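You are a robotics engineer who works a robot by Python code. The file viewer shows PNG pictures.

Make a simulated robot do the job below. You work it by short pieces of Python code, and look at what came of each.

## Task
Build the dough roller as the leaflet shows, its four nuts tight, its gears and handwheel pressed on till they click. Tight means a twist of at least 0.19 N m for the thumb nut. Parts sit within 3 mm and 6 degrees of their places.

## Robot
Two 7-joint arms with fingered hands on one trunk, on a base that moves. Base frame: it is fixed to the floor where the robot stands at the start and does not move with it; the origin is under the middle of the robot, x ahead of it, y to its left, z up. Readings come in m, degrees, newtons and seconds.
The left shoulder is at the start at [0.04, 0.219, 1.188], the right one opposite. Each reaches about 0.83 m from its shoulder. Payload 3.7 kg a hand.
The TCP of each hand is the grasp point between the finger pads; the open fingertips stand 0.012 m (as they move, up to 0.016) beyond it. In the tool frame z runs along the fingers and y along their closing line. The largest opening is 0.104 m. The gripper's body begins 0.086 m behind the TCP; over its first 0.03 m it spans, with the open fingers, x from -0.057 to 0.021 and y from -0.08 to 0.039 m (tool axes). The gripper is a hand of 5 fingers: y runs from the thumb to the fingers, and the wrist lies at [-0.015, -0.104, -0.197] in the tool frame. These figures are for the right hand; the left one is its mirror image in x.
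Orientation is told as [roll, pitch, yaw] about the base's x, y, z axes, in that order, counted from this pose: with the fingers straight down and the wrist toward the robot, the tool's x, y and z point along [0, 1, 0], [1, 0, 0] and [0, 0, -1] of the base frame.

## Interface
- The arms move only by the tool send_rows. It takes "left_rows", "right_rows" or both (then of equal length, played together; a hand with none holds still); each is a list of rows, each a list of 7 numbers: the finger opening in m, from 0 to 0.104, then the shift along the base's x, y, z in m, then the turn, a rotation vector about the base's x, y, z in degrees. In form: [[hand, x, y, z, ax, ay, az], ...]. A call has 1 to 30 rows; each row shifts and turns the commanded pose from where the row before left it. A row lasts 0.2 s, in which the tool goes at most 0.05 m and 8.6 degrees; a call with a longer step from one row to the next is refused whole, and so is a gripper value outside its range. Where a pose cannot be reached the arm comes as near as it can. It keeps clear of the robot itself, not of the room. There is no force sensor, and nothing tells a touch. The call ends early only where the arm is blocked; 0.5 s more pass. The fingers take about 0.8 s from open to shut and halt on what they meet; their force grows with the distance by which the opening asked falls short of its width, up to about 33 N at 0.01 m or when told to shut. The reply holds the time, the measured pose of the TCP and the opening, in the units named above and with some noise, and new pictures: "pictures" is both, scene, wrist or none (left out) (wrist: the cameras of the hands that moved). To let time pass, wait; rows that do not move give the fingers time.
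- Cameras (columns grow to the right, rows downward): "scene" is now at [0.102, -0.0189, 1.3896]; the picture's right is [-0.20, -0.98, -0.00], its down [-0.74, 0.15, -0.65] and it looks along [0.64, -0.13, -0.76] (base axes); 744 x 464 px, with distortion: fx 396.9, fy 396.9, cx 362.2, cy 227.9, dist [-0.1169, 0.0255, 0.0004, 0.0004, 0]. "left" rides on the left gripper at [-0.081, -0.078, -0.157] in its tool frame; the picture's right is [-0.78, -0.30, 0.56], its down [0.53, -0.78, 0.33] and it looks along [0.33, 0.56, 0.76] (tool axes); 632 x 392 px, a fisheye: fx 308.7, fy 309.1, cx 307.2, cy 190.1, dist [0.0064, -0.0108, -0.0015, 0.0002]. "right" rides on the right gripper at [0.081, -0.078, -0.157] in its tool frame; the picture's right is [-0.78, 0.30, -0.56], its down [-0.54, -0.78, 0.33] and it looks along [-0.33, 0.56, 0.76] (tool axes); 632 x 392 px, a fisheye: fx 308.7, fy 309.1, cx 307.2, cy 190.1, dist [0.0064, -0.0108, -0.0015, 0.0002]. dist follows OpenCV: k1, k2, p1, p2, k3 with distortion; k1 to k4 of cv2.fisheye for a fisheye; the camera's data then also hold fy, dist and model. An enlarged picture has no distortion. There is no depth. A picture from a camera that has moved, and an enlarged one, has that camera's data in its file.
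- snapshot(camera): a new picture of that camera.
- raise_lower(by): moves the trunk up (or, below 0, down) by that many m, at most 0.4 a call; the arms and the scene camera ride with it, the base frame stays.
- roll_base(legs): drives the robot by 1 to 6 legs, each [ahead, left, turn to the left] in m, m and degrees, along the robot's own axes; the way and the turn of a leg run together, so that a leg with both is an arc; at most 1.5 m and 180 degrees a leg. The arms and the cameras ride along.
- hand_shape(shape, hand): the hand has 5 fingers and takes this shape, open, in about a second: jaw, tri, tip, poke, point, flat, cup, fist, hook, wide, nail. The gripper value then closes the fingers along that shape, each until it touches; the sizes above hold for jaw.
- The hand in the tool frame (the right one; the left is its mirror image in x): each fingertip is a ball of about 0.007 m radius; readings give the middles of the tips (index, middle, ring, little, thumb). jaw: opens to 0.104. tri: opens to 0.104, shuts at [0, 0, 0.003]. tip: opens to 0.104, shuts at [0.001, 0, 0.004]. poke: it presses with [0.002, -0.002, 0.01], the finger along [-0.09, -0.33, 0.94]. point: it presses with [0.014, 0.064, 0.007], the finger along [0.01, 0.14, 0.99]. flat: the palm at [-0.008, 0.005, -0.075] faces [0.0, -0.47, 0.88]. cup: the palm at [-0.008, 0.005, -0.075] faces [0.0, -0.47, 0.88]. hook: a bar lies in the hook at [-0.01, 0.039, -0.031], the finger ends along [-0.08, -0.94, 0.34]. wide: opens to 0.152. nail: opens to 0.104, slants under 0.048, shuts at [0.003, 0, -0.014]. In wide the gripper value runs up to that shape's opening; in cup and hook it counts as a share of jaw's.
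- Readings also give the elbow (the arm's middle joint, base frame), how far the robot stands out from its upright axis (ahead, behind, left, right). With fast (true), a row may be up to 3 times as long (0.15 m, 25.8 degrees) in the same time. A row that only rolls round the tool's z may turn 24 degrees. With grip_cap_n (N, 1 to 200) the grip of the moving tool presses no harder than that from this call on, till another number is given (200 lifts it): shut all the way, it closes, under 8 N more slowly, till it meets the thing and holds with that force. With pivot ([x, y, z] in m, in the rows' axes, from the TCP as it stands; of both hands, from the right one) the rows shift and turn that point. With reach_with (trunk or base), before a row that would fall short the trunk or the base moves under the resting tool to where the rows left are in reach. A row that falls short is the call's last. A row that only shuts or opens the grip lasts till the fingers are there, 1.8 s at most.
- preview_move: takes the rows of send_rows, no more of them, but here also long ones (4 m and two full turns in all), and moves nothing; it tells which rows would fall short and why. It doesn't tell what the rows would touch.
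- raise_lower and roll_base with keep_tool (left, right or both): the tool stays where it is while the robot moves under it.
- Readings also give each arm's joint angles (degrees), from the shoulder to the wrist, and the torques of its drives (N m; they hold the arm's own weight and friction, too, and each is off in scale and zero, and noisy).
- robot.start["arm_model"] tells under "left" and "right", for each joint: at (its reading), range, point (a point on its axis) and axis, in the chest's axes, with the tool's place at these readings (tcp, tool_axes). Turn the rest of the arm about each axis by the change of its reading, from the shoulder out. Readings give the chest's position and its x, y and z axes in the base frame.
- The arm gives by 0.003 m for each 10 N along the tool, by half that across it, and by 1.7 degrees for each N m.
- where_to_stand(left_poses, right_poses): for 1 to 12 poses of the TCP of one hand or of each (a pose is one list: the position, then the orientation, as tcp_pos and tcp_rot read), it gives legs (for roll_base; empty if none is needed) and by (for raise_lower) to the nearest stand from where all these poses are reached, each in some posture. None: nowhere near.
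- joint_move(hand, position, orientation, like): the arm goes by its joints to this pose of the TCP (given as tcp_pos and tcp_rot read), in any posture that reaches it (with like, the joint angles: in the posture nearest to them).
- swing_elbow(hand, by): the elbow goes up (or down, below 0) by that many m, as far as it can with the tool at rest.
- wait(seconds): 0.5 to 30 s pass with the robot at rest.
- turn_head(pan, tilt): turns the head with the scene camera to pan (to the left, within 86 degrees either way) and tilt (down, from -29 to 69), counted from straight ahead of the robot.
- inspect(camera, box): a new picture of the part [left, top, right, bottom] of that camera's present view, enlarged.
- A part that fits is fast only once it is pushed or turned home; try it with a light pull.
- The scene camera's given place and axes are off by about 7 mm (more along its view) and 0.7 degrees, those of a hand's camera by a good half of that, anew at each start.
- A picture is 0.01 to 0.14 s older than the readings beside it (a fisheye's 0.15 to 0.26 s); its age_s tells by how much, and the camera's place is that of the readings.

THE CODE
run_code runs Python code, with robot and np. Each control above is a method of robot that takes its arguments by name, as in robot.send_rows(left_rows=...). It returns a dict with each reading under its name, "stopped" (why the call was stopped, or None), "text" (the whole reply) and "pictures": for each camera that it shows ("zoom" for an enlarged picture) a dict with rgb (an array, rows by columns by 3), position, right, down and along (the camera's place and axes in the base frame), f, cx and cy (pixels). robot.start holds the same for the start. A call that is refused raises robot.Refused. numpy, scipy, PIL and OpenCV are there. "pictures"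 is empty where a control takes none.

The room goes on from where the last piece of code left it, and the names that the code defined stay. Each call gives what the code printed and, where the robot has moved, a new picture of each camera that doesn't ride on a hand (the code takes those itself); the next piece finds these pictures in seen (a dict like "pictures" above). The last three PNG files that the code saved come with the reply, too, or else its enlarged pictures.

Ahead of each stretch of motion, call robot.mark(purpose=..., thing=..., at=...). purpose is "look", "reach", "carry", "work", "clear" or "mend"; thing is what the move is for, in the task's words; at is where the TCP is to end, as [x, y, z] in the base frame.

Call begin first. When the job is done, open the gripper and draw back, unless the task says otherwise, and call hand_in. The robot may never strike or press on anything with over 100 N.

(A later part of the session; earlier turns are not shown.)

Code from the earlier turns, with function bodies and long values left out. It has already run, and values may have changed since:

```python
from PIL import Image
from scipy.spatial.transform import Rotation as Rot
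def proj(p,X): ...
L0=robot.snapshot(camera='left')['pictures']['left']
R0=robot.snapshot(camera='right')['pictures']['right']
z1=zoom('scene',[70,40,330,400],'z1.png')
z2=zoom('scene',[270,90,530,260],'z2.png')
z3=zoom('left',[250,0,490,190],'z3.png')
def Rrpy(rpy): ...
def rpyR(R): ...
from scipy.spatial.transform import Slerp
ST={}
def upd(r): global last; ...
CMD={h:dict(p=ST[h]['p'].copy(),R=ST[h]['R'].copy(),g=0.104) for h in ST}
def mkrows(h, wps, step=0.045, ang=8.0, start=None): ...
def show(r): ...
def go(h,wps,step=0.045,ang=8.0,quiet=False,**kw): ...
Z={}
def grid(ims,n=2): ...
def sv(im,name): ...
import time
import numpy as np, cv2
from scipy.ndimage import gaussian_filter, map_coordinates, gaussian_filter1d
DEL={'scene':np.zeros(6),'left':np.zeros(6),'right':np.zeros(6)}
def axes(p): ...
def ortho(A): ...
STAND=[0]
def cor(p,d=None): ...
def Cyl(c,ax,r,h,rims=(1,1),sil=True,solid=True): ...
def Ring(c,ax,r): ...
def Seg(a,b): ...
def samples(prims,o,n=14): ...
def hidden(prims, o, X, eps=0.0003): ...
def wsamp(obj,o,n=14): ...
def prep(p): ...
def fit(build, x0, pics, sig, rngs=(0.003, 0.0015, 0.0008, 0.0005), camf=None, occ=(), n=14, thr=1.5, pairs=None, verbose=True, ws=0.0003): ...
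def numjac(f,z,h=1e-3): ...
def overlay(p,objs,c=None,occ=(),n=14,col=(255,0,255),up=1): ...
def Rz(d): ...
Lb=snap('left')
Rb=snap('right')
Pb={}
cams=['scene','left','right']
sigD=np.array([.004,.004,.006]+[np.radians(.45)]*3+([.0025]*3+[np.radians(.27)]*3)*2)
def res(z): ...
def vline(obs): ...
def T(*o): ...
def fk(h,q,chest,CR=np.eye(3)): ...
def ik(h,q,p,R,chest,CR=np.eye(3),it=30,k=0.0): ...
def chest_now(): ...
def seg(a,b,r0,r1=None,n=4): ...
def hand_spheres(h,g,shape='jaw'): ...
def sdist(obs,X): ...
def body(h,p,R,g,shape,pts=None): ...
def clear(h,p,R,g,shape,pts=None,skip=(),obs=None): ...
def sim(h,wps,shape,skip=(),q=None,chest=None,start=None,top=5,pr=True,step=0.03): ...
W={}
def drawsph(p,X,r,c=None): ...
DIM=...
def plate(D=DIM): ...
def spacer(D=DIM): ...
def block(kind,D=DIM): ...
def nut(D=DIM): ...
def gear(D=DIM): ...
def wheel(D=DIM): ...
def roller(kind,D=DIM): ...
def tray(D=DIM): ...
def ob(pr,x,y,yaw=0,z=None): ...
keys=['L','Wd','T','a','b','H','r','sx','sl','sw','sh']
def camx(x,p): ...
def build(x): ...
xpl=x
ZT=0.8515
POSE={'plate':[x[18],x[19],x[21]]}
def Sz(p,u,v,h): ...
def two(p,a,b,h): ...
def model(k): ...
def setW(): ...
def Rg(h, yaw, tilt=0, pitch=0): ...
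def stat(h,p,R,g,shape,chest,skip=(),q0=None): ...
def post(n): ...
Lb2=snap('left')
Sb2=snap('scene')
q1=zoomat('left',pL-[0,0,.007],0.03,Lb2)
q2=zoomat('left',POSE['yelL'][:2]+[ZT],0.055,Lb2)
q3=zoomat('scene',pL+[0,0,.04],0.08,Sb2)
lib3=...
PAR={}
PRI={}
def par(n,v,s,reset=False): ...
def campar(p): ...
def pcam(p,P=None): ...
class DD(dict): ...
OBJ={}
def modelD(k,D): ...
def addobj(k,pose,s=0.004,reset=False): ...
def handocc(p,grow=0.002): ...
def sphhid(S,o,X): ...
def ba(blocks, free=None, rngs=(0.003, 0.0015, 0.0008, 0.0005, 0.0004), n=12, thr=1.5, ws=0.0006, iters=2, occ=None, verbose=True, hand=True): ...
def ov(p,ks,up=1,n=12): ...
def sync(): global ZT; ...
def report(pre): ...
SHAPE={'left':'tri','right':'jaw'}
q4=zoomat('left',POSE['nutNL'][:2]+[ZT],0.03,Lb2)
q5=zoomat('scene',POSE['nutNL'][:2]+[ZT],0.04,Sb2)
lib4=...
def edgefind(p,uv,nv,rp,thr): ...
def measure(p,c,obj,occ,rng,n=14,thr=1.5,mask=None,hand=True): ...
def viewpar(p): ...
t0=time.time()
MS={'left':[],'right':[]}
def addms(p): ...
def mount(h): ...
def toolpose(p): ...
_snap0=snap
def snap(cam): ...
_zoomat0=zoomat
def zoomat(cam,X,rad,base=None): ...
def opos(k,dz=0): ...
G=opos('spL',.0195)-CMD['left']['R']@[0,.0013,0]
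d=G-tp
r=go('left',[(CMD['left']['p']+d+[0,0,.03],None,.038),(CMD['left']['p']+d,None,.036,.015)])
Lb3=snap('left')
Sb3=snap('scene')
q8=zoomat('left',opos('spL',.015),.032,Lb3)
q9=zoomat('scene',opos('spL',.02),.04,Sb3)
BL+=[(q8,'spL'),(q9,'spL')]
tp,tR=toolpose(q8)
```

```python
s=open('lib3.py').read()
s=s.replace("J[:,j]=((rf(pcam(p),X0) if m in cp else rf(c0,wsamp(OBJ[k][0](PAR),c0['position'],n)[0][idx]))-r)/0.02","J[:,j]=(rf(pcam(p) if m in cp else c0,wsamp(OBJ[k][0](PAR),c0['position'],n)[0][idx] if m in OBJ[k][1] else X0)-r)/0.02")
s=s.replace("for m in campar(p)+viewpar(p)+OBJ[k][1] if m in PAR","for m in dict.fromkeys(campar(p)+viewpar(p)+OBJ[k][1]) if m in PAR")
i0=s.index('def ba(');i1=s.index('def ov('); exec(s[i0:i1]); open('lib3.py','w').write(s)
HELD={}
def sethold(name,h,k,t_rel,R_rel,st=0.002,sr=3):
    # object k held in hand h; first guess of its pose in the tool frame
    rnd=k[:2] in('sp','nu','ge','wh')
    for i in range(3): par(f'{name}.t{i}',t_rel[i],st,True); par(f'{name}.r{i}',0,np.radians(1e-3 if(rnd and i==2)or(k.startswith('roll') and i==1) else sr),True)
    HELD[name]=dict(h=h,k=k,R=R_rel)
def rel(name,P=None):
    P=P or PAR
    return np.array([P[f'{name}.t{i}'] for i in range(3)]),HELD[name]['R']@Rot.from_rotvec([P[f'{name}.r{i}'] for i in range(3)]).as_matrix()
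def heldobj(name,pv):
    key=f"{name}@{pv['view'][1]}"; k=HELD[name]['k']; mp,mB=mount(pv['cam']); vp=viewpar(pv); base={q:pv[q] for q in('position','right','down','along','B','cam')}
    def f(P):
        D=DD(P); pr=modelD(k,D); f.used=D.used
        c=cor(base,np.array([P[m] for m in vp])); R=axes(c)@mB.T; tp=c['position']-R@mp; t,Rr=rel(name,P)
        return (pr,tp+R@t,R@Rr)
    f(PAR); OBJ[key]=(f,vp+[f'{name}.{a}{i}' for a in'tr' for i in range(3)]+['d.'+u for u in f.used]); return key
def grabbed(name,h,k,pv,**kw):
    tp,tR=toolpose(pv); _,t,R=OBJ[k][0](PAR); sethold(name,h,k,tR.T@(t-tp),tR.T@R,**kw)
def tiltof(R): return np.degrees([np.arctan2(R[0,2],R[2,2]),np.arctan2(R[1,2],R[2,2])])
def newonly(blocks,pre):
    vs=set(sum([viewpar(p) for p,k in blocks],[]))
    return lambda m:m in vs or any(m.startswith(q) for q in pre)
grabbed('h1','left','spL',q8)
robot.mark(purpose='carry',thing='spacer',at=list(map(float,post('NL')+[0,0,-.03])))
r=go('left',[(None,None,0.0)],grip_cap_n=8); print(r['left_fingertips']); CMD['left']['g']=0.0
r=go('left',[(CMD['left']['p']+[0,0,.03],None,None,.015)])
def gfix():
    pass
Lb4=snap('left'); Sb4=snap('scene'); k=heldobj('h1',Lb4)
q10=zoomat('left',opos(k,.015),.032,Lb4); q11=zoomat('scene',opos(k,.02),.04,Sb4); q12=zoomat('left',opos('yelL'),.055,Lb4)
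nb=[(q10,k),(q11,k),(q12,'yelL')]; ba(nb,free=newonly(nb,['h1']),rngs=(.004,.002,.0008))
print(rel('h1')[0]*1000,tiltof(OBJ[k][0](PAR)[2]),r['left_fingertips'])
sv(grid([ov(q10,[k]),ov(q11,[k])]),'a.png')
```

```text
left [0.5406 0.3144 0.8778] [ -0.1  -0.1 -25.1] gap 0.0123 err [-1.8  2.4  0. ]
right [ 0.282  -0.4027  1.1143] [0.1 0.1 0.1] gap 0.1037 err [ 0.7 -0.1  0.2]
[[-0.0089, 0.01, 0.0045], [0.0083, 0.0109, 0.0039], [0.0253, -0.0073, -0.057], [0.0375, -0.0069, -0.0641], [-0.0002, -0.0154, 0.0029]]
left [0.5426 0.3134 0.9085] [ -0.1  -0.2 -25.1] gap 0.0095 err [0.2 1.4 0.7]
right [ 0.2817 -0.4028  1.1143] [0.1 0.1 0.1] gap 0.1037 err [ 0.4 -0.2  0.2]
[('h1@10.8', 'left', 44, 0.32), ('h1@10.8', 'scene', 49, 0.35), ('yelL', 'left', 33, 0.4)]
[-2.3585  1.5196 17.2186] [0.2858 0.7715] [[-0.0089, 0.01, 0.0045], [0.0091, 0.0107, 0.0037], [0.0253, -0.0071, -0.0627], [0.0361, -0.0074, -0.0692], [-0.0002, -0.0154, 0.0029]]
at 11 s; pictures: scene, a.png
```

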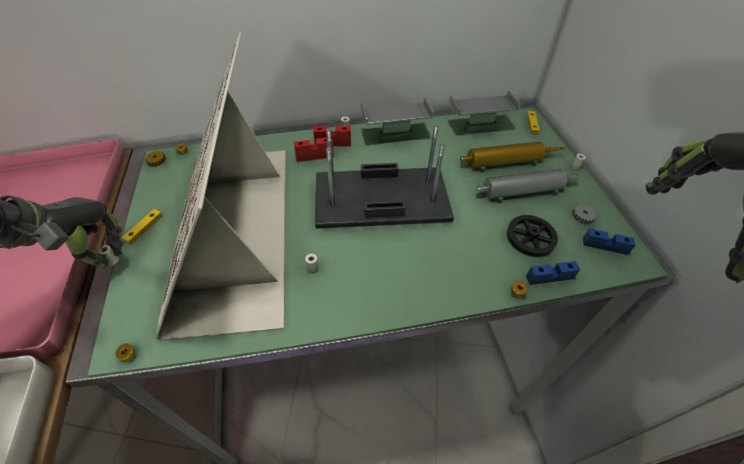

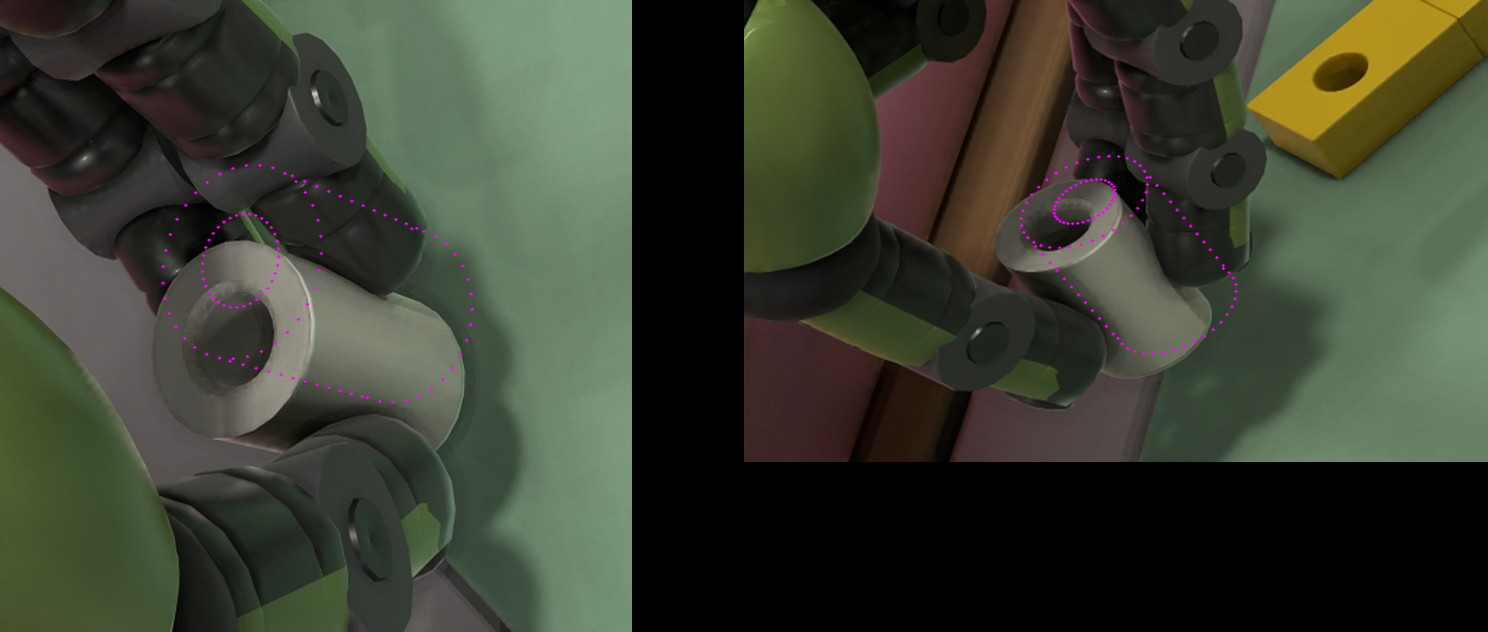

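```python
def upd(r):
    global last
    last=r
    for h in ('left','right'):
        if h+'_tcp_pos' in r:
            ST[h]=dict(p=np.array(r[h+'_tcp_pos']),R=Rrpy(r[h+'_tcp_rot']),g=r[h+'_finger_gap'],tips=np.array(r[h+'_fingertips']))
upd(last)
def tag(p,cam,base,st=None):
    p['cam']=cam; p['B']=ortho(axes(base)); p['view']=(cam,round(last['t'],2)); p['st']=st or {h:dict(ST[h]) for h in ST}; p['stand']=STAND[0]
    return p
def hand_spheres(h,g,shape='jaw',tips=None):
    y0=g/2+0.007; S=[];N=[]
    def add(n,l): S.extend(l); N.extend([n]*len(l))
    if tips is not None:
        tips=np.array(tips).copy()
        if h=='left': tips[:,0]*=-1
    xs=(.009,-.009) if shape=='tri' else (.001,-.009) if shape in('tip','nail') else (.006,-.011)
    for i,(nm,x,xm,zt,on) in enumerate((('index',xs[0],.010,.004,1),('middle',xs[1],-.009,.004,shape in('jaw','tri')),('ring',-.028,-.029,0,shape=='jaw'),('little',-.043,-.048,-.014,shape=='jaw'))):
        mcp=np.array([xm,.022,-.068+(.0 if nm!='little' else -.008)]); y=y0
        if on:
            if tips is not None: x,y,zt=tips[i]
            tip=np.array([x,y,zt]); pip=np.array([(x+xm)/2,.024+.55*y,-.036+(zt-.004)*.7]); dip=np.array([x,.008+.88*y,zt-.016])
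        else:
            pip=np.array([xm,.024,-.036]); dip=np.array([xm,.002,-.040]); tip=np.array([xm*.85,-.008,-.055])
        add(nm,seg(mcp,pip,.011,.009,3)+seg(pip,dip,.009,.008,3)[1:]); add(nm+'tip',[list(tip)+[.007]])
    y=y0 if tips is None else -tips[4][1]
    add('thumb',seg([0,-.028,-.095],[0,-.02-.48*y,-.052],.019,.013,4)+seg([0,-.02-.48*y,-.052],[0,-.008-.83*y,-.014],.011,.009,4)[1:]); add('thumbtip',[[0,-y,.003,.0075]])
    for x in(.006,-.017,-.040): add('palm',seg([x,.018,-.080],[x*.6-.006,-.04,-.12],.017,.022,4))
    add('flange',seg([-.015,-.062,-.142],[-.015,-.104,-.197],.040,.047,3))
    add('camera',[[.086,-.086,-.168,.028],[.045,-.09,-.175,.015]])
    S=np.array(S)
    if h=='left': S[:,0]*=-1
    return S,N
def handocc(p,grow=0.0005):
    out=[]
    for h,s in p['st'].items():
        S,N=hand_spheres(h,s['g'],p.get('shape',{}).get(h,SHAPE[h]),s.get('tips')); keep=[i for i,n_ in enumerate(N) if not(n_=='camera' or(n_=='flange' and h==p['cam']))]
        S=S[keep]; out.append(np.c_[S[:,:3]@s['R'].T+s['p'],S[:,3]+grow])
    return np.vstack(out)
for p in(q10,q11,q12): p['st']={h:dict(ST[h]) for h in ST}
sethold('h1','left','spL',[0,-.002,.0195],HELD['h1']['R'],sr=5)
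for m in sum([viewpar(p) for p,_ in nb],[]): PAR[m]=0.
ba(nb,free=newonly(nb,['h1']),rngs=(.005,.004,.002,.0008))
print(rel('h1')[0]*1000,tiltof(OBJ[k][0](PAR)[2]));report(['h1'])
S_=handocc(q10)
sv(grid([ov(q10,[k]),ov(q11,[k]),drawsph(q10,S_[:,:3],S_[:,3],pcam(q10))],3),'a.png')
```

```text
[('h1@10.8', 'left', 63, 0.11), ('h1@10.8', 'scene', 69, 0.15), ('yelL', 'left', 81, 0.42)]
[ 1.5959 -4.8581 17.2767] [0.0028 0.3477]
{'h1.t0': (1.6, 0.52), 'h1.r0': (-7.22, 6.46), 'h1.t1': (-4.86, 0.54), 'h1.r1': (-2.48, 9.65), 'h1.t2': (17.28, 1.15), 'h1.r2': (-0.0, 0.02)}
at 11 s; pictures: none, as the robot has not moved
```

```python
def sv(im,name):
    im=Image.fromarray(np.asarray(im['rgb'] if isinstance(im,dict) else im).astype('uint8'))
    if max(im.size)>1600: s=1600/max(im.size); im=im.resize((int(im.size[0]*s),int(im.size[1]*s)),Image.LANCZOS)
    im.save(name)
sv(grid([ov(q10,[k]),ov(q11,[k]),drawsph(q10,S_[:,:3],S_[:,3],pcam(q10)),ov(q12,['yelL'])],2),'a.png')
pr,t,R=W['board']; print(t)
for stand in([0.1,0,1.19],[0.2,0,1.19]):
  for pn in('NL','FL'):
    for yaw in(-15,0,10):
        P_=post(pn); print(stand,pn,yaw,end=' ')
        sim('left',[((0.55,0.30,1.06),None,.01),((0.57,0.20,1.17),None,None),((0.59,0.04,1.18),Rg('left',yaw),None),(P_+[0,0,.10],None,None),(P_+[0,0,-.04],None,None)],'tri',skip=['spL'],chest=stand,top=2)
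print()
for stand in([0.1,0,1.19],[0.15,0,1.19],[0.2,0,1.19]):
    for yaw,tilt in((0,25),(-20,25),(20,25),(-40,20)):
        p_=np.array(POSE['spR'][:2]+[ZT+.02]); q,e,cl,pts=stat('right',p_,Rg('right',yaw,tilt),.034,'tri',stand,skip=['spR']); print(stand,yaw,tilt,'%.3f'%e,q.round(0),pts[3].round(2),cl[:3])
```

```text
[0.5965 0.0723 1.1226]
[0.1, 0, 1.19] NL -15 left n 27 ikerr 0.000 q [ 101.    9. -109.   94.   61.  -62.   82.] elbow [0.45 0.25 1.24] [(0, 'plate', 'thumbtip', 25), (18, 'board', 'forearm', 26)]
[0.1, 0, 1.19] NL 0 left n 27 ikerr 0.000 q [ 103.    4. -111.   92.   64.  -70.   97.] elbow [0.45 0.23 1.25] [(0, 'plate', 'thumbtip', 25), (31, 'board', 'forearm', 26)]
[0.1, 0, 1.19] NL 10 left n 27 ikerr 0.000 q [ 104.    0. -112.   89.   67.  -75.  105.] elbow [0.45 0.21 1.26] [(0, 'plate', 'thumbtip', 25), (39, 'board', 'forearm', 26)]
[0.1, 0, 1.19] FL -15 left n 28 ikerr 0.000 q [  99.    6. -108.   80.   66.  -58.   72.] elbow [0.45 0.24 1.23] [(0, 'plate', 'thumbtip', 26), (18, 'board', 'forearm', 27)]
[0.1, 0, 1.19] FL 0 left n 28 ikerr 0.000 q [ 100.    1. -110.   78.   66.  -66.   87.] elbow [0.45 0.21 1.24] [(0, 'plate', 'thumbtip', 26), (28, 'board', 'forearm', 27)]
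[0.1, 0, 1.19] FL 10 left n 28 ikerr 0.000 q [ 101.   -2. -112.   75.   68.  -71.   95.] elbow [0.45 0.19 1.24] [(0, 'plate', 'thumbtip', 26), (36, 'board', 'forearm', 27)]
[0.2, 0, 1.19] NL -15 left n 27 ikerr 0.000 q [ 102.    9. -108.  114.   56.  -73.   99.] elbow [0.55 0.25 1.25] [(0, 'plate', 'thumbtip', 25), (20, 'board', 'forearm', 26)]
[0.2, 0, 1.19] NL 0 left n 27 ikerr 0.000 q [ 105.    3. -110.  111.   62.  -80.  114.] elbow [0.55 0.22 1.27] [(0, 'plate', 'thumbtip', 25), (36, 'board', 'forearm', 26)]
[0.2, 0, 1.19] NL 10 left n 27 ikerr 0.000 q [ 107.   -0. -111.  108.   67.  -84.  122.] elbow [0.54 0.2  1.28] [(0, 'plate', 'thumbtip', 25), (44, 'board', 'indextip', 14)]
[0.2, 0, 1.19] FL -15 left n 28 ikerr 0.000 q [ 100.    9. -107.  104.   58.  -69.   90.] elbow [0.55 0.25 1.24] [(0, 'plate', 'thumbtip', 26), (18, 'board', 'forearm', 27)]
[0.2, 0, 1.19] FL 0 left n 28 ikerr 0.000 q [ 103.    4. -109.  101.   62.  -76.  105.] elbow [0.55 0.22 1.25] [(0, 'plate', 'thumbtip', 26), (31, 'board', 'forearm', 27)]
[0.2, 0, 1.19] FL 10 left n 28 ikerr 0.000 q [ 104.   -0. -110.   98.   66.  -80.  113.] elbow [0.55 0.2  1.26] [(0, 'plate', 'thumbtip', 26), (41, 'board', 'forearm', 27)]

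[0.1, 0, 1.19] 0 25 0.000 [ 55.  69. -66.  72.  51. -43.   8.] [ 0.25 -0.51  1.12] [(0, 'rollG', 'index'), (1, 'rightwall', 'little'), (6, 'table', 'indextip')]
[0.1, 0, 1.19] -20 25 0.000 [ 55.  63. -60.  69.  37. -59.  29.] [ 0.28 -0.49  1.11] [(-5, 'rightwall', 'little'), (5, 'rollG', 'index'), (6, 'table', 'indextip')]
[0.1, 0, 1.19] 20 25 0.000 [ 58.  72. -71.  67.  82. -32. -32.] [ 0.24 -0.51  1.14] [(6, 'rightwall', 'little'), (6, 'rollG', 'index'), (6, 'table', 'indextip')]
[0.1, 0, 1.19] -40 20 0.000 [ 57.  56. -58.  62.  33. -70.  43.] [ 0.3  -0.47  1.1 ] [(-11, 'rightwall', 'little'), (6, 'table', 'indextip'), (16, 'rollG', 'index')]
[0.15, 0, 1.19] 0 25 0.000 [ 54.  79. -71.  84.  49. -40.  17.] [ 0.26 -0.52  1.15] [(0, 'rollG', 'index'), (1, 'rightwall', 'little'), (6, 'table', 'indextip')]
[0.15, 0, 1.19] -20 25 0.000 [ 52.  73. -65.  83.  38. -59.  37.] [ 0.28 -0.51  1.13] [(-5, 'rightwall', 'little'), (5, 'rollG', 'index'), (6, 'table', 'indextip')]
[0.15, 0, 1.19] 20 25 0.000 [ 58.  82. -77.  79.  80. -27. -25.] [ 0.25 -0.53  1.16] [(6, 'rightwall', 'little'), (6, 'rollG', 'index'), (6, 'table', 'indextip')]
[0.15, 0, 1.19] -40 20 0.000 [ 52.  67. -60.  77.  36. -72.  51.] [ 0.31 -0.5   1.11] [(-11, 'rightwall', 'little'), (6, 'table', 'indextip'), (16, 'rollG', 'index')]
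[0.2, 0, 1.19] 0 25 0.000 [ 55.  88. -79.  94.  45. -37.  25.] [ 0.27 -0.53  1.18] [(0, 'rollG', 'index'), (1, 'rightwall', 'little'), (6, 'table', 'indextip')]
[0.2, 0, 1.19] -20 25 0.000 [ 51.  82. -71.  94.  37. -57.  45.] [ 0.29 -0.53  1.16] [(-5, 'rightwall', 'little'), (5, 'rollG', 'index'), (6, 'table', 'indextip')]
[0.2, 0, 1.19] 20 25 0.000 [ 59.  91. -84.  89.  78. -22. -20.] [ 0.25 -0.53  1.19] [(6, 'rightwall', 'little'), (6, 'rollG', 'index'), (6, 'table', 'indextip')]
[0.2, 0, 1.19] -40 20 0.000 [ 50.  77. -65.  89.  39. -70.  58.] [ 0.31 -0.52  1.14] [(-11, 'rightwall', 'little'), (6, 'table', 'indextip'), (16, 'rollG', 'index')]
at 11 s; pictures: a.png
```

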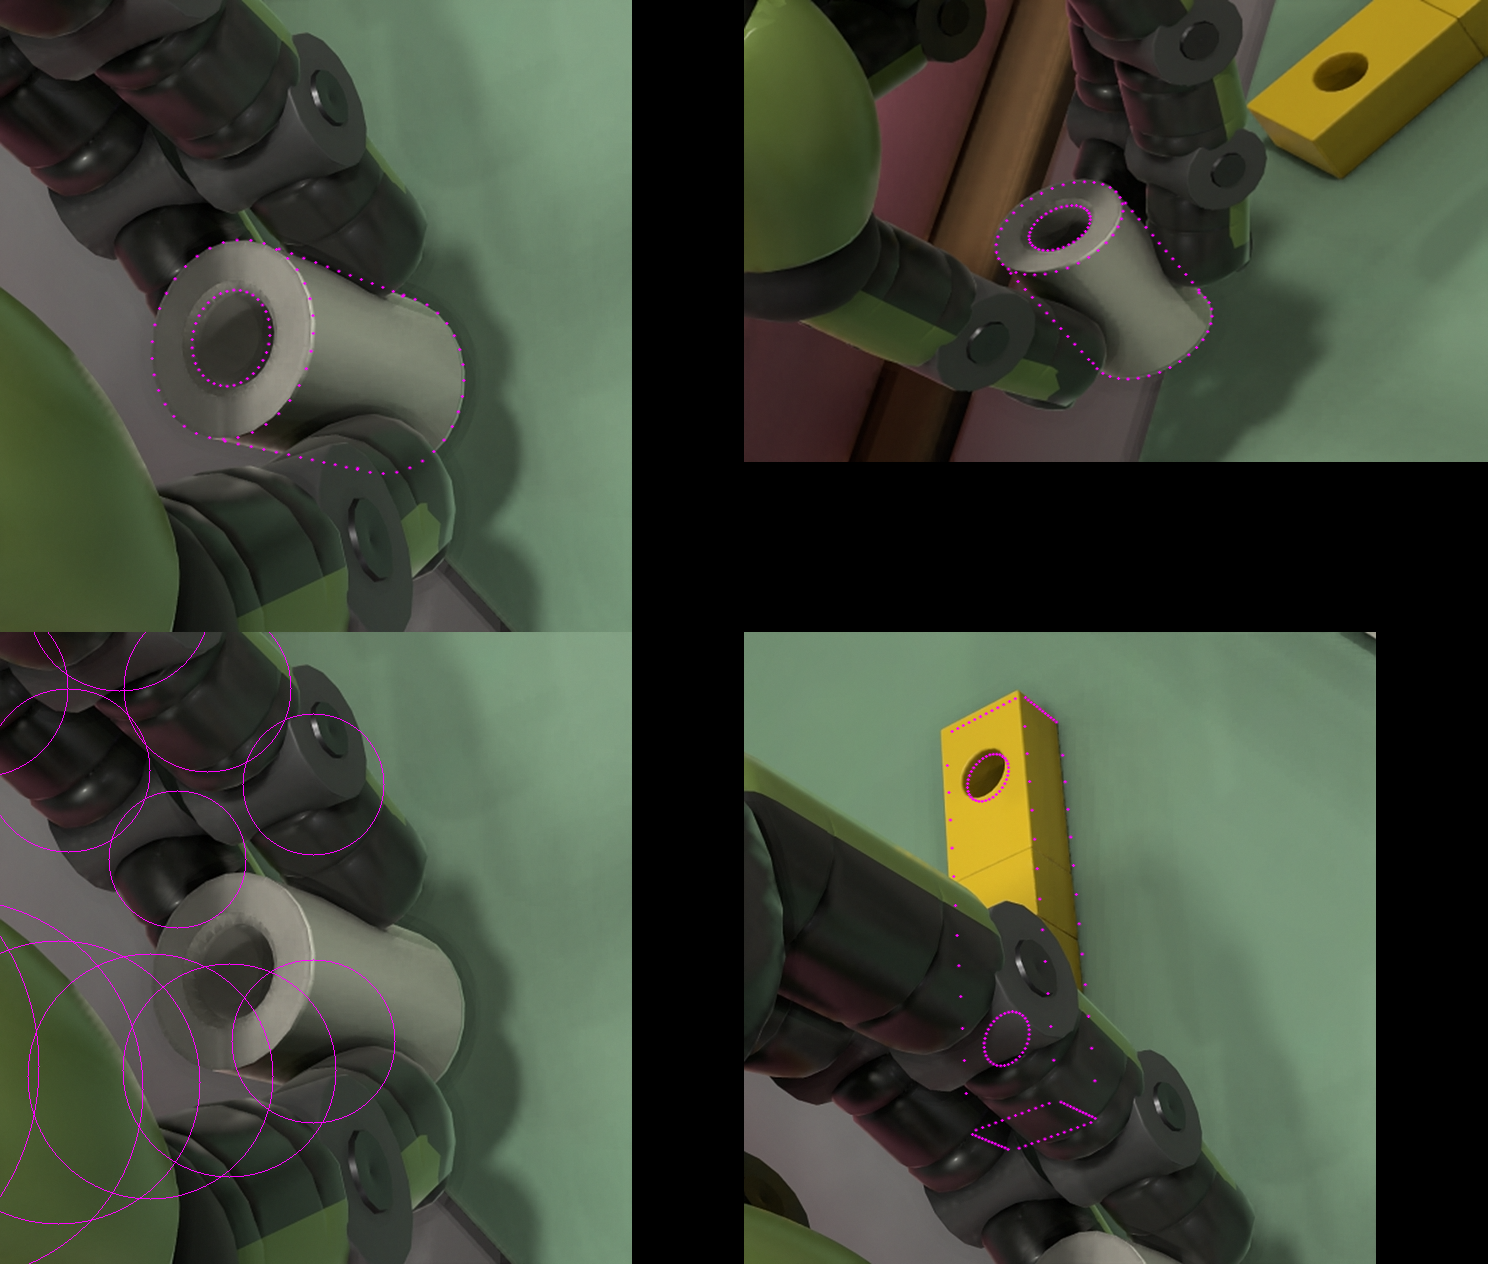

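```python
tp,tR=toolpose(q10); print(tp,ST['left']['p'],q10['st']['left']['p'],q10['position'],Lb4['position'])
tips=ST['left']['tips']; print(proj(pcam(q10),tips@tR.T+tp))
print(proj(pcam(q10),opos(k,.015)), tR.T@(opos(k,.015)-tp))
print([round(PAR[m]*1000,2) for m in viewpar(q10)],DEL['left'])
tp,tR=toolpose(q8); t8=np.array([[-0.0078, 0.025, 0.0038], [0.0093, 0.0261, 0.0042],[-0.0003, -0.025, 0.0033]]); print(proj(pcam(q8),t8@tR.T+tp))
tp,tR=toolpose(q10); print(proj(pcam(q11),tips@tR.T+tp)+[744,0]);tp,tR=toolpose(q8);print(proj(pcam(q9),t8@tR.T+tp)+[744,0])
```

```text
[0.5386 0.3143 0.9034] [0.5426 0.3134 0.9085] [0.5426 0.3134 0.9085] [0.4365 0.2737 1.0635] [0.4365 0.2737 1.0635]
[[ 358.1077  192.1919]
 [ 221.849   265.2316]
 [-361.1928  388.7506]
 [-521.09    442.1806]
 [ 361.3271  448.6512]]
[311.9059 360.0995] [ 0.0016 -0.0049  0.0023]
[3.42, 2.85, 0.76, -4.01, 4.57, 0.23] [-0.0012 -0.0017  0.0037  0.0005  0.005  -0.0046]
[[310.3039  85.9609]
 [191.9797 155.2151]
 [402.4253 548.0243]]
[[1224.3665  231.051 ]
 [1133.2938  204.3554]
 [ 747.264     9.5449]
 [ 661.5003  -29.7065]
 [1074.1034  333.9465]]
[[1269.0002  138.3042]
 [1186.7634  114.9283]
 [1031.9777  369.1037]]
at 11 s; pictures: none, as the robot has not moved
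```

```python
r=robot.snapshot(camera='left'); print({k:v for k,v in r.items() if k!='pictures'}); p=r['pictures']['left']; print(p['age_s'],p['position'],Lb4['age_s'],Lb4['position'],last['t'])
print(np.abs(p['rgb'].astype(int)-Lb4['rgb']).mean())
time.sleep(0.6)
r=robot.snapshot(camera='left'); p2=r['pictures']['left']; print(p2['age_s'],p2['position'],np.abs(p2['rgb'].astype(int)-p['rgb']).mean())
qq=zoomat('left',opos('yelL'),.055,Lb4)
sv(grid([q12,qq]),'a.png')
```

```text
{'stopped': None, 'text': 'taken', 'taken': ''}
0.242 [0.4365 0.2737 1.0635] 0.242 [0.4365 0.2737 1.0635] 10.8
1.0491300159304229
0.242 [0.4365 0.2737 1.0635] 8.371438527942823
at 11 s; pictures: a.png
```

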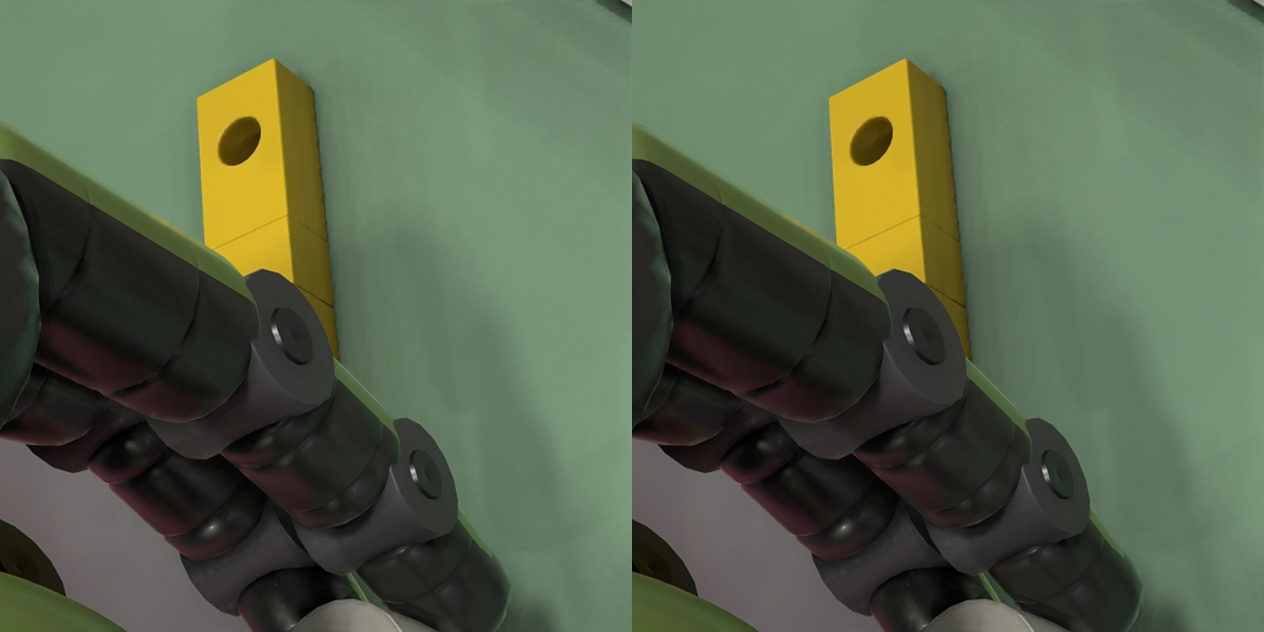

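```python
def settle(s=0.5):
    r=robot.wait(seconds=s); upd(r); return r
r=settle(); show(r); print(r['left_fingertips'],r['t'])
Lb5=snap('left'); Sb5=snap('scene'); k5=heldobj('h1',Lb5)
q13=zoomat('left',opos(k5,.015),.032,Lb5); q14=zoomat('scene',opos(k5,.02),.04,Sb5); q15=zoomat('left',opos('yelL'),.055,Lb5); q16=zoomat('scene',opos('yelL'),.05,Sb5); q17=zoomat('scene',opos('plate',.06),.1,Sb5); q18=zoomat('left',opos('nutNL',.01),.03,Lb5)
print(Lb5['position'],Lb4['position'])
sv(grid([q15,qq]),'a.png')
```

```text
left [0.5425 0.3133 0.9082] [ -0.2  -0.1 -25.1] gap 0.0097 err [0.1 1.3 0.4]
right [ 0.2819 -0.4027  1.1143] [0.1 0.1 0.1] gap 0.1037 err [ 0.6 -0.1  0.2]
[[-0.0082, 0.0095, 0.0037], [0.0091, 0.0107, 0.0037], [0.0245, -0.0047, -0.0654], [0.0365, -0.0054, -0.07], [-0.0002, -0.0154, 0.0029]] 11.3
[0.4366 0.2737 1.0633] [0.4365 0.2737 1.0635]
at 11 s; pictures: scene, a.png
```

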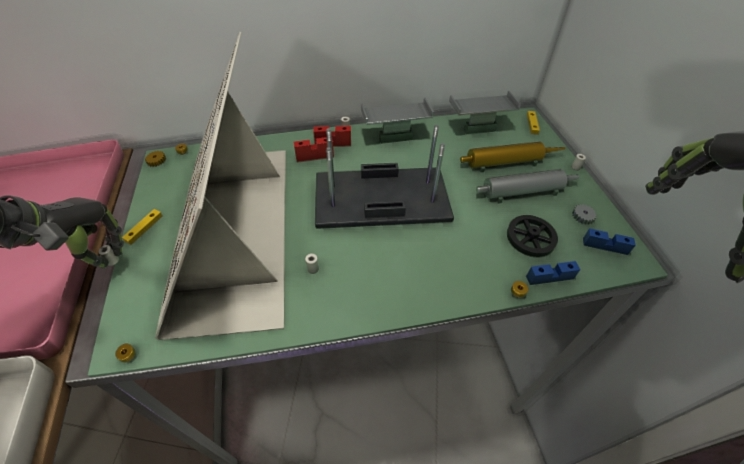

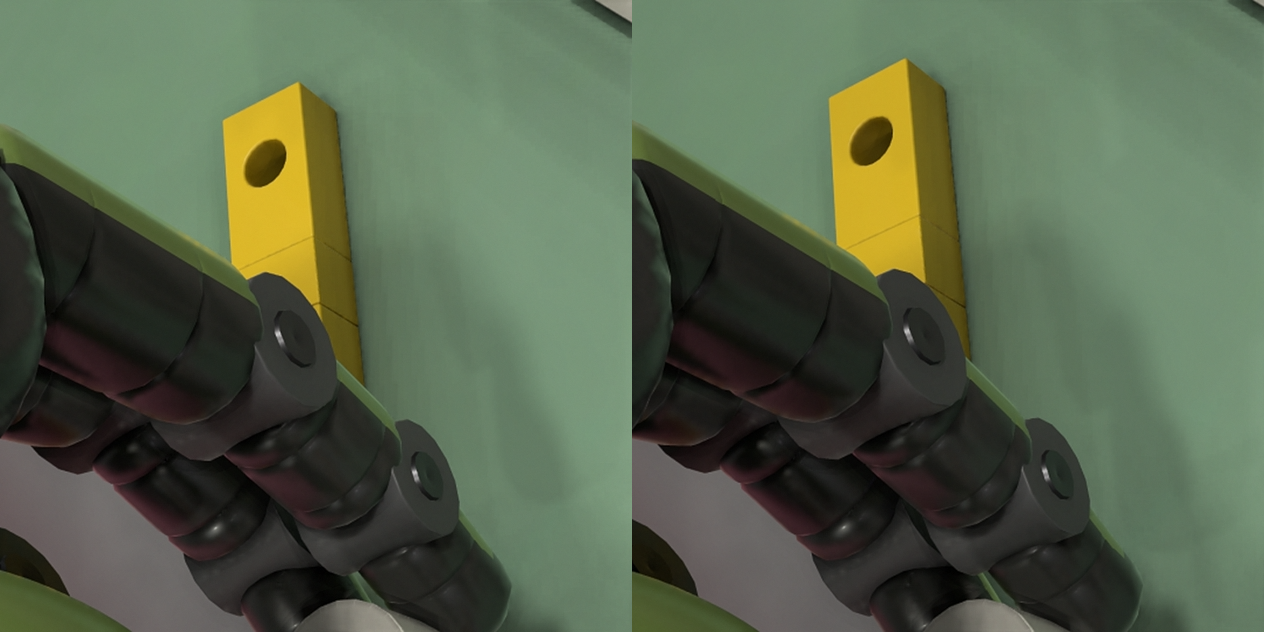

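```python
def loosen(p,st=.005,sr=.6):
    for i,m in enumerate(viewpar(p)): PRI[m]=(0,st if i<3 else np.radians(sr))
for p in(Lb,Lb2,Lb3,Lb4): loosen(p)
loosen(Rb,.001,.1)
for p in(Lb5,): loosen(p,.001,.1)
for j,c in enumerate(cams):
    for i in range(6): PRI[f'{c}.{i}']=(0,sigD[6*j+i]*1.3)
PRI['h1.t0']=(.0004,.0003);PRI['h1.t1']=(-.0014,.0005);PRI['h1.t2']=(.0195,.003)
BL+=[(q13,k5),(q14,k5),(q15,'yelL'),(q16,'yelL'),(q17,'plate'),(q18,'nutNL')]
ba(BL,rngs=(.006,.004,.002,.0008),iters=3); sync(); report(['ZT','left','right','scene','h1','plate','d.H'])
for p in(Lb,Lb2,Lb3,Lb5,Rb,z3): print(p['view'],[round(PAR[m]*1000,1) for m in viewpar(p)])
```

```text
[('spL', 'left', 116, 0.09), ('yelL', 'left', 170, 0.06), ('spL', 'scene', 117, 0.17), ('yelL', 'scene', 180, 0.05), ('spL', 'left', 117, 0.14), ('yelL', 'left', 182, 0.07), ('spL', 'scene', 116, 0.24), ('yelL', 'scene', 180, 0.14), ('nutNL', 'left', 110, 0.29), ('nutNL', 'scene', 111, 0.2), ('plate', 'scene', 593, 0.13), ('plate', 'left', 594, 0.17), ('plate', 'right', 501, 0.23), ('blue1', 'right', 263, 0.06), ('blue1', 'scene', 254, 0.08), ('wheel', 'right', 180, 0.15), ('wheel', 'scene', 181, 0.21), ('yelR', 'right', 183, 0.18), ('yelR', 'scene', 179, 0.12), ('nutNR', 'right', 115, 0.29), ('nutNR', 'scene', 116, 0.24), ('spL', 'left', 116, 0.11), ('spL', 'scene', 116, 0.09), ('h1@11.3', 'left', 83, 0.13), ('h1@11.3', 'scene', 88, 0.12), ('yelL', 'left', 82, 0.06), ('yelL', 'scene', 180, 0.07), ('plate', 'scene', 594, 0.14), ('nutNL', 'left', 104, 0.46)]
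{'scene.0': (6.31, 1.15), 'scene.1': (-5.03, 1.41), 'scene.2': (-4.58, 1.5), 'scene.3': (-2.29, 1.16), 'scene.4': (-5.96, 1.64), 'scene.5': (-2.84, 1.79), 'left.0': (-0.34, 1.05), 'left.1': (-4.14, 0.79), 'left.2': (6.19, 1.4), 'left.3': (1.89, 1.75), 'left.4': (6.07, 1.65), 'left.5': (-3.73, 2.18), 'right.0': (0.53, 1.58), 'right.1': (-2.47, 1.38), 'right.2': (0.2, 1.71), 'right.3': (0.93, 2.22), 'right.4': (0.14, 1.98), 'right.5': (3.1, 2.34), 'ZT': (855.69, 1.78), 'd.H': (131.43, 0.17), 'plate.x': (624.65, 0.9), 'plate.y': (-159.57, 0.83), 'plate.a': (-7.49, 0.13), 'h1.t0': (0.45, 0.3), 'h1.r0': (-5.55, 6.43), 'h1.t1': (-1.65, 0.48), 'h1.r1': (-2.78, 8.39), 'h1.t2': (19.44, 1.76), 'h1.r2': (-0.0, 0.02)}
('left', 4.0) [-1.0, -0.1, 1.2, -2.8, 0.3, 1.3]
('left', 7.3) [0.4, -0.5, 0.2, -1.1, -0.1, 0.2]
('left', 8.5) [-1.8, -0.6, -0.3, 1.6, 2.7, -2.4]
('left', 11.3) [0.3, 0.6, 1.0, -0.9, 0.3, -0.1]
('right', 4.0) [0.0, -0.2, 0.0, 0.1, 0.0, 0.3]
('left', 0.0) [-0.1, 0.0, -0.2, 0.1, 0.0, -0.0]
at 11 s; pictures: none, as the robot has not moved
```

```python
def P3(k,dz): return np.array(POSE[k][:2]+[ZT+dz])
for stand in([0.13,0,1.19],[0.16,0,1.19],[0.16,0.04,1.19]):
    print(stand)
    for nm,p_,R_,g,sh,sk in [('spM',P3('spM',.02),Rg('right',45),.034,'tri','spM'),('spF',P3('spF',.025),Rg('right',10,0,10),.034,'tri','spF'),('spR',P3('spR',.022),Rg('right',20,30),.03,'tri','spR'),
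       ('blue1',P3('blue1',.02),Rg('right',-3),.035,'jaw','blue1'),('blue2',P3('blue2',.02),Rg('right',-27),.035,'jaw','blue2'),('red2',P3('red2',.035),Rg('right',-10),.03,'jaw','red2'),('rollG',P3('rollG',.025),Rg('right',0),.06,'jaw','rollG'),
       ('tray2',P3('tray2',.07),Rg('right',0),.075,'jaw','tray2'),('postL',(post('NL')+post('FL'))/2,Rg('right',83),.02,'jaw','plate'),('postR',(post('NR')+post('FR'))/2,Rg('right',83),.02,'jaw','plate')]:
        s0=dict(CMD['right']); s0['p']=s0['p']+[stand[0],stand[1],0]
        print(' ',nm,end=' '); sim('right',[(p_+[0,0,.15],R_,g),(p_,None,None)],sh,skip=[sk,'table'],chest=stand,start=s0,top=2)
```

```text
[0.13, 0, 1.19]
  spM right n 19 ikerr 0.016 q [ 53.  34. -77. 128.  35. -73.  43.] elbow [ 0.39 -0.38  1.03] [(23, 'gusset', 'indextip', 18), (30, 'rightwall', 'upper', 4)]
  spF right n 23 ikerr 0.000 q [ 65.  13. -58.  46.  39. -45.  22.] elbow [ 0.46 -0.27  1.07] [(2, 'tray1', 'ringtip', 22), (3, 'red2', 'thumb', 22)]
  spR right n 16 ikerr 0.000 q [ 47.  78. -63.  79.  66. -29. -18.] elbow [ 0.23 -0.52  1.14] [(8, 'rollG', 'index', 15), (11, 'rightwall', 'little', 10)]
  blue1 right n 9 ikerr 0.006 q [  73.  115. -111.  139.   31.  -34.   57.] elbow [ 0.06 -0.51  1.22] [(12, 'wheel', 'middletip', 8), (46, 'nutNR', 'thumbtip', 8)]
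  blue2 right n 11 ikerr 0.000 q [ 65. 110. -97. 118.  43. -34.  65.] elbow [ 0.09 -0.52  1.23] [(24, 'gearS', 'indextip', 10), (31, 'rightwall', 'little', 5)]
  red2 right n 23 ikerr 0.000 q [ 68.   9. -64.  52.  31. -69.  52.] elbow [ 0.47 -0.25  1.08] [(0, 'red1', 'thumb', 22), (10, 'tray1', 'little', 22)]
  rollG right n 15 ikerr 0.000 q [ 48.  65. -52.  83.  64. -51.  16.] elbow [ 0.29 -0.5   1.1 ] [(25, 'rollS', 'thumb', 14), (30, 'rightwall', 'upper', 4)]
  tray2 right n 19 ikerr 0.000 q [ 69.  37. -46.  38.  60. -58.  -9.] elbow [ 0.42 -0.4   1.11] [(30, 'rightwall', 'upper', 3), (38, 'backwall', 'index', 13)]
  postL right n 19 ikerr 0.000 q [ 67.  29. -52.  87.  88. -82. -34.] elbow [ 0.44 -0.36  1.09] [(30, 'rightwall', 'upper', 3), (90, 'board', 'index', 15)]
  postR right n 19 ikerr 0.000 q [ 63.  53. -48.  88. 103. -86. -53.] elbow [ 0.35 -0.46  1.11] [(30, 'rightwall', 'upper', 4), (126, 'rollS', 'thumbtip', 18)]
[0.16, 0, 1.19]
  spM right n 19 ikerr 0.028 q [ 55.  35. -83. 133.  32. -74.  50.] elbow [ 0.42 -0.38  1.04] [(23, 'gusset', 'indextip', 18), (30, 'rightwall', 'upper', 4)]
  spF right n 23 ikerr 0.000 q [ 62.  19. -59.  60.  35. -50.  30.] elbow [ 0.47 -0.31  1.05] [(2, 'tray1', 'ringtip', 22), (3, 'plate', 'forearm', 22)]
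  spR right n 15 ikerr 0.000 q [ 48.  84. -69.  85.  64. -25. -12.] elbow [ 0.24 -0.53  1.16] [(8, 'rollG', 'index', 14), (11, 'rightwall', 'little', 9)]
  blue1 right n 9 ikerr 0.019 q [  77.  122. -116.  142.   31.  -32.   51.] elbow [ 0.05 -0.5   1.22] [(12, 'wheel', 'middletip', 8), (46, 'nutNR', 'thumbtip', 8)]
  blue2 right n 11 ikerr 0.000 q [  72.  116. -104.  121.   43.  -33.   61.] elbow [ 0.08 -0.51  1.22] [(24, 'gearS', 'indextip', 10), (31, 'rightwall', 'little', 5)]
  red2 right n 22 ikerr 0.000 q [ 66.  14. -65.  65.  30. -74.  57.] elbow [ 0.49 -0.28  1.07] [(0, 'red1', 'thumb', 21), (10, 'tray1', 'little', 21)]
  rollG right n 14 ikerr 0.000 q [ 46.  71. -54.  90.  64. -48.  21.] elbow [ 0.29 -0.51  1.12] [(25, 'rollS', 'thumb', 13), (30, 'rightwall', 'upper', 4)]
  tray2 right n 18 ikerr 0.000 q [ 63.  45. -46.  53.  61. -60.  -1.] elbow [ 0.42 -0.43  1.1 ] [(30, 'rightwall', 'upper', 3), (38, 'backwall', 'index', 12)]
  postL right n 19 ikerr 0.000 q [ 65.  32. -52.  95.  88. -82. -29.] elbow [ 0.46 -0.37  1.09] [(30, 'rightwall', 'upper', 3), (90, 'board', 'index', 15)]
  postR right n 19 ikerr 0.000 q [ 60.  58. -48.  96. 105. -84. -50.] elbow [ 0.36 -0.48  1.11] [(30, 'rightwall', 'upper', 5), (126, 'rollS', 'thumbtip', 18)]
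[0.16, 0.04, 1.19]
  spM right n 18 ikerr 0.025 q [ 50.  44. -77. 136.  34. -71.  44.] elbow [ 0.39 -0.38  1.04] [(23, 'gusset', 'indextip', 17), (45, 'plate', 'little', 17)]
  spF right n 22 ikerr 0.000 q [ 61.  24. -57.  61.  39. -49.  25.] elbow [ 0.46 -0.29  1.05] [(2, 'tray1', 'ringtip', 21), (3, 'plate', 'forearm', 21)]
  spR right n 16 ikerr 0.000 q [ 49.  83. -70.  76.  81. -23. -31.] elbow [ 0.25 -0.49  1.16] [(8, 'rollG', 'index', 15), (11, 'rightwall', 'little', 10)]
  blue1 right n 9 ikerr 0.000 q [  83.  126. -116.  135.   50.  -30.   29.] elbow [ 0.03 -0.44  1.2 ] [(12, 'wheel', 'middletip', 8), (46, 'nutNR', 'thumbtip', 8)]
  blue2 right n 12 ikerr 0.000 q [  71.  115. -103.  113.   53.  -28.   49.] elbow [ 0.09 -0.47  1.23] [(24, 'gearS', 'indextip', 11), (31, 'rightwall', 'little', 6)]
  red2 right n 21 ikerr 0.000 q [ 64.  19. -62.  68.  31. -73.  54.] elbow [ 0.48 -0.26  1.07] [(0, 'red1', 'thumb', 20), (10, 'tray1', 'little', 20)]
  rollG right n 14 ikerr 0.000 q [ 47.  72. -55.  84.  72. -45.  11.] elbow [ 0.29 -0.47  1.12] [(25, 'rollS', 'thumb', 13), (47, 'tray2', 'ring', 13)]
  tray2 right n 18 ikerr 0.000 q [ 65.  44. -44.  44.  64. -59. -10.] elbow [ 0.42 -0.39  1.11] [(38, 'backwall', 'index', 12), (69, 'rollG', 'thumbtip', 17)]
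  postL right n 19 ikerr 0.000 q [ 64.  38. -51.  96.  92. -82. -33.] elbow [ 0.44 -0.36  1.09] [(71, 'rightwall', 'upper', 3), (90, 'board', 'index', 15)]
  postR right n 19 ikerr 0.000 q [ 61.  62. -48.  92. 108. -86. -57.] elbow [ 0.35 -0.45  1.12] [(70, 'rightwall', 'upper', 5), (126, 'rollS', 'thumbtip', 18)]
at 11 s; pictures: none, as the robot has not moved
```

```python
from scipy.interpolate import PchipInterpolator
def smooth(h,wps,step=0.045,ang=7.5,start=None):
    # rounded path through the waypoints -> list of single-row waypoints
    s=start or CMD[h]; Ps=[s['p']];Rs=[s['R']];Gs=[s['g']]
    for w in wps:
        Ps.append(Ps[-1] if w[0] is None else np.array(w[0],float)); Rs.append(Rs[-1] if w[1] is None else w[1]); Gs.append(Gs[-1] if w[2] is None else w[2])
    dl=[max(np.linalg.norm(Ps[i+1]-Ps[i])/step,np.degrees(Rot.from_matrix(Rs[i+1]@Rs[i].T).magnitude())/ang,1e-3) for i in range(len(wps))]
    t=np.concatenate([[0],np.cumsum(dl)]); fp=PchipInterpolator(t,np.array(Ps)); fr=Slerp(t,Rot.from_matrix(np.array(Rs)))
    tt=np.linspace(0,t[-1],400); pp=fp(tt); rr=fr(tt)
    ds=np.maximum(np.linalg.norm(np.diff(pp,axis=0),axis=1)/step,np.degrees((rr[1:]*rr[:-1].inv()).magnitude())/ang)+1e-9; cs=np.concatenate([[0],np.cumsum(ds)])
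    n=max(1,int(np.ceil(cs[-1]-1e-6))); ts=np.minimum(np.interp(np.linspace(0,cs[-1],n+1)[1:],cs,tt),t[-1])
    return [(fp(u),fr([u])[0].as_matrix(),float(np.interp(u,t,Gs)),0.0499) for u in ts]
def flow(h,wps,then=(),step=0.045,**kw):
    return go(h,smooth(h,wps,step)+list(then),ang=8.5,**kw)
def drive(legs,**kw):
    old=np.array(last['robot x, y, heading']); r=robot.roll_base(legs=legs,**kw); upd(r); STAND[0]+=1
    new=np.array(r['robot x, y, heading']); print('stand',new,r['stopped'],r['chest position'])
    for h in CMD: CMD[h]=dict(p=ST[h]['p'].copy(),R=ST[h]['R'].copy(),g=CMD[h]['g'])
    return r
tNL=post('NL'); print(tNL)
wps=[((0.525,0.295,1.05),None,None),((0.485,0.20,1.17),Rg('left',-12),None),((0.465,0.04,1.18),Rg('left',0),None),(tNL+[-.15,-.02,.085],Rg('left',5),None)]
q,end,_,_=sim('left',smooth('left',wps),'tri',skip=['spL'])
end['p']=end['p']+[.15,.02,0]; sim('left',[(tNL+[0,0,-.04],None,None)],'tri',skip=['spL','plate'],q=q,chest=[.15,.02,1.19],start=end)
print(robot.preview_move(left_rows=mkrows('left',smooth('left',wps),ang=8.5)[0])['text'])
r=flow('left',wps); print(r['left_joint angles'],r['left_elbow'])
```

```text
[ 0.6108 -0.0645  1.0009]
left n 30 ikerr 0.000 q [ 118.    1. -102.   94.   80.  -82.   99.] elbow [0.32 0.21 1.33] [(45, 'board', 'indextip', 19), (61, 'pink', 'middletip', 0), (62, 'table', 'indextip', 0), (68, 'yelL', 'middletip', 0), (92, 'gusset', 'indextip', 0)]
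left n 5 ikerr 0.000 q [ 106.   -2. -112.   96.   67.  -75.  110.] elbow [0.5  0.21 1.27] [(41, 'board', 'forearm', 4), (94, 'table', 'indextip', 4), (98, 'gusset', 'forearm', 4), (134, 'spM', 'thumbtip', 4), (153, 'red1', 'index', 4)]
every row is in reach
left fingertips at the last pose, as now bent (base frame): [[0.471, -0.09, 1.082], [0.471, -0.073, 1.082], [0.454, -0.059, 1.151], [0.452, -0.047, 1.156], [0.445, -0.085, 1.083]]
left [ 0.4612 -0.0816  1.0868] [-0.1  0.   4.7] gap 0.012 err [0.4 2.9 0.9]
right [ 0.2819 -0.403   1.114 ] [0.1 0.1 0.1] gap 0.1037 err [ 0.6 -0.4 -0.1]
[118.7, 2.5, -102.5, 95.5, 80.6, -80.8, 98.8] [0.3233, 0.2142, 1.3399]
at 15 s; pictures: scene
```

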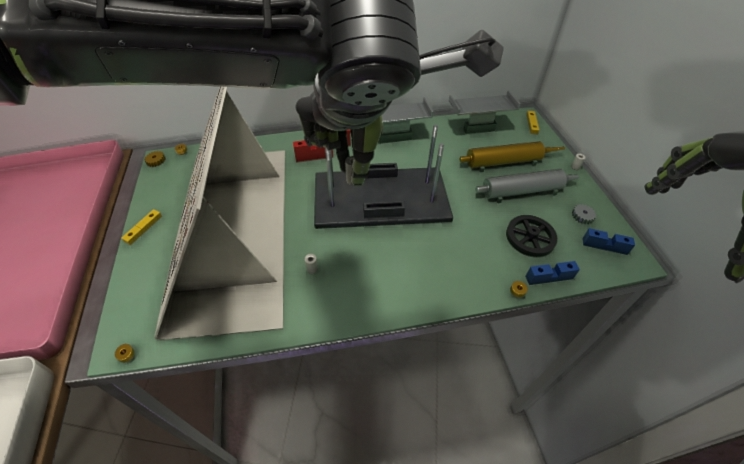

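```python
r=settle(); show(r)
Lb6=snap('left'); Sb6=snap('scene'); Rb6=snap('right'); k6=heldobj('h1',Lb6)
loosen(Lb6,.001,.1); loosen(Rb6,.001,.1)
a1=zoomat('left',opos(k6,.015),.032,Lb6); a2=zoomat('left',opos('plate',.05),.15,Lb6); a3=zoomat('scene',opos(k6,.015),.03,Sb6); a4=zoomat('scene',opos('plate',.04),.1,Sb6)
a5=zoomat('right',opos('plate',.04)+[0,-.03,0],.13,Rb6); a6=zoomat('right',opos('blue1',.01)+[.03,0,0],.1,Rb6); a7=zoomat('left',opos('spM',.015),.04,Lb6); a8=zoomat('scene',opos('spM',.015),.03,Sb6); a9=zoomat('scene',opos('blue1',.01)+[.03,-.06,0],.08,Sb6)
a10=zoomat('left',opos('rollS'),.16,Lb6)
nb=[(a1,k6),(a2,'plate'),(a3,k6),(a4,'plate'),(a5,'plate'),(a6,'blue1'),(a6,'wheel'),(a7,'spM'),(a8,'spM'),(a9,'blue1'),(a9,'blue2'),(a9,'wheel')]
BL+=nb; ba(BL,rngs=(.006,.004,.002,.0008),iters=2,verbose=False); print(ba.stats[-len(nb):]); sync(); report(['ZT','left','right','scene','h1','plate','d.H'])
for p in(Lb5,Lb6,Rb6,Sb6):
    print(p['view'],[round(PAR[m]*1000,1) for m in viewpar(p)], (toolpose(p)[0]-p['st'][p['cam']]['p'])*1000 if p['cam']!='scene' else '')
sv(grid([ov(a1,[k6]),ov(a2,['plate']),ov(a3,[k6]),ov(a7,['spM']),Lb6,a10],3),'a.png')
```

```text
left [ 0.4604 -0.0836  1.0848] [-0.1  0.   4.6] gap 0.012 err [-0.4  0.9 -1.1]
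right [ 0.2819 -0.4028  1.1135] [0.1 0.1 0.1] gap 0.1037 err [ 0.6 -0.2 -0.6]
[('h1@15.5', 'left', 83, 0.26), ('plate', 'left', 618, 0.2), ('h1@15.5', 'scene', 42, 0.09), ('plate', 'scene', 427, 0.13), ('plate', 'right', 504, 0.23), ('blue1', 'right', 258, 0.07), ('wheel', 'right', 179, 0.14), ('spM', 'left', 116, 0.11), ('spM', 'scene', 117, 0.15), ('blue1', 'scene', 249, 0.06), ('blue2', 'scene', 258, 0.07), ('wheel', 'scene', 178, 0.22)]
{'scene.0': (5.8, 0.96), 'scene.1': (-4.64, 1.34), 'scene.2': (-4.91, 1.44), 'scene.3': (-1.71, 0.95), 'scene.4': (-5.84, 1.5), 'scene.5': (-2.75, 1.67), 'left.0': (-0.02, 1.03), 'left.1': (-4.16, 0.77), 'left.2': (5.75, 1.36), 'left.3': (1.83, 1.55), 'left.4': (4.81, 1.33), 'left.5': (-3.46, 1.92), 'right.0': (0.43, 1.39), 'right.1': (-2.35, 1.15), 'right.2': (0.58, 1.59), 'right.3': (0.84, 1.81), 'right.4': (0.3, 1.54), 'right.5': (3.23, 1.98), 'ZT': (855.92, 1.74), 'd.H': (131.38, 0.14), 'plate.x': (624.59, 0.78), 'plate.y': (-159.12, 0.7), 'plate.a': (-7.5, 0.12), 'h1.t0': (0.43, 0.29), 'h1.r0': (-0.92, 5.39), 'h1.t1': (-1.73, 0.48), 'h1.r1': (1.99, 7.43), 'h1.t2': (19.0, 1.72), 'h1.r2': (-0.0, 0.02)}
('left', 11.3) [0.2, 1.2, 1.1, -0.1, -0.5, -0.4] [-0.1581  1.3316 -2.3047]
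('left', 15.5) [0.9, -1.0, -1.0, -0.4, 0.9, 1.0] [ 0.733   0.3939 -0.2323]
('right', 15.5) [0.2, 0.1, 0.9, -0.4, -0.0, -0.1] [ 0.0181  0.4997 -0.3567]
('scene', 15.5) [0.0, 0.1, 0.0, 0.1, 0.1, -0.1]
at 16 s; pictures: scene, a.png
```

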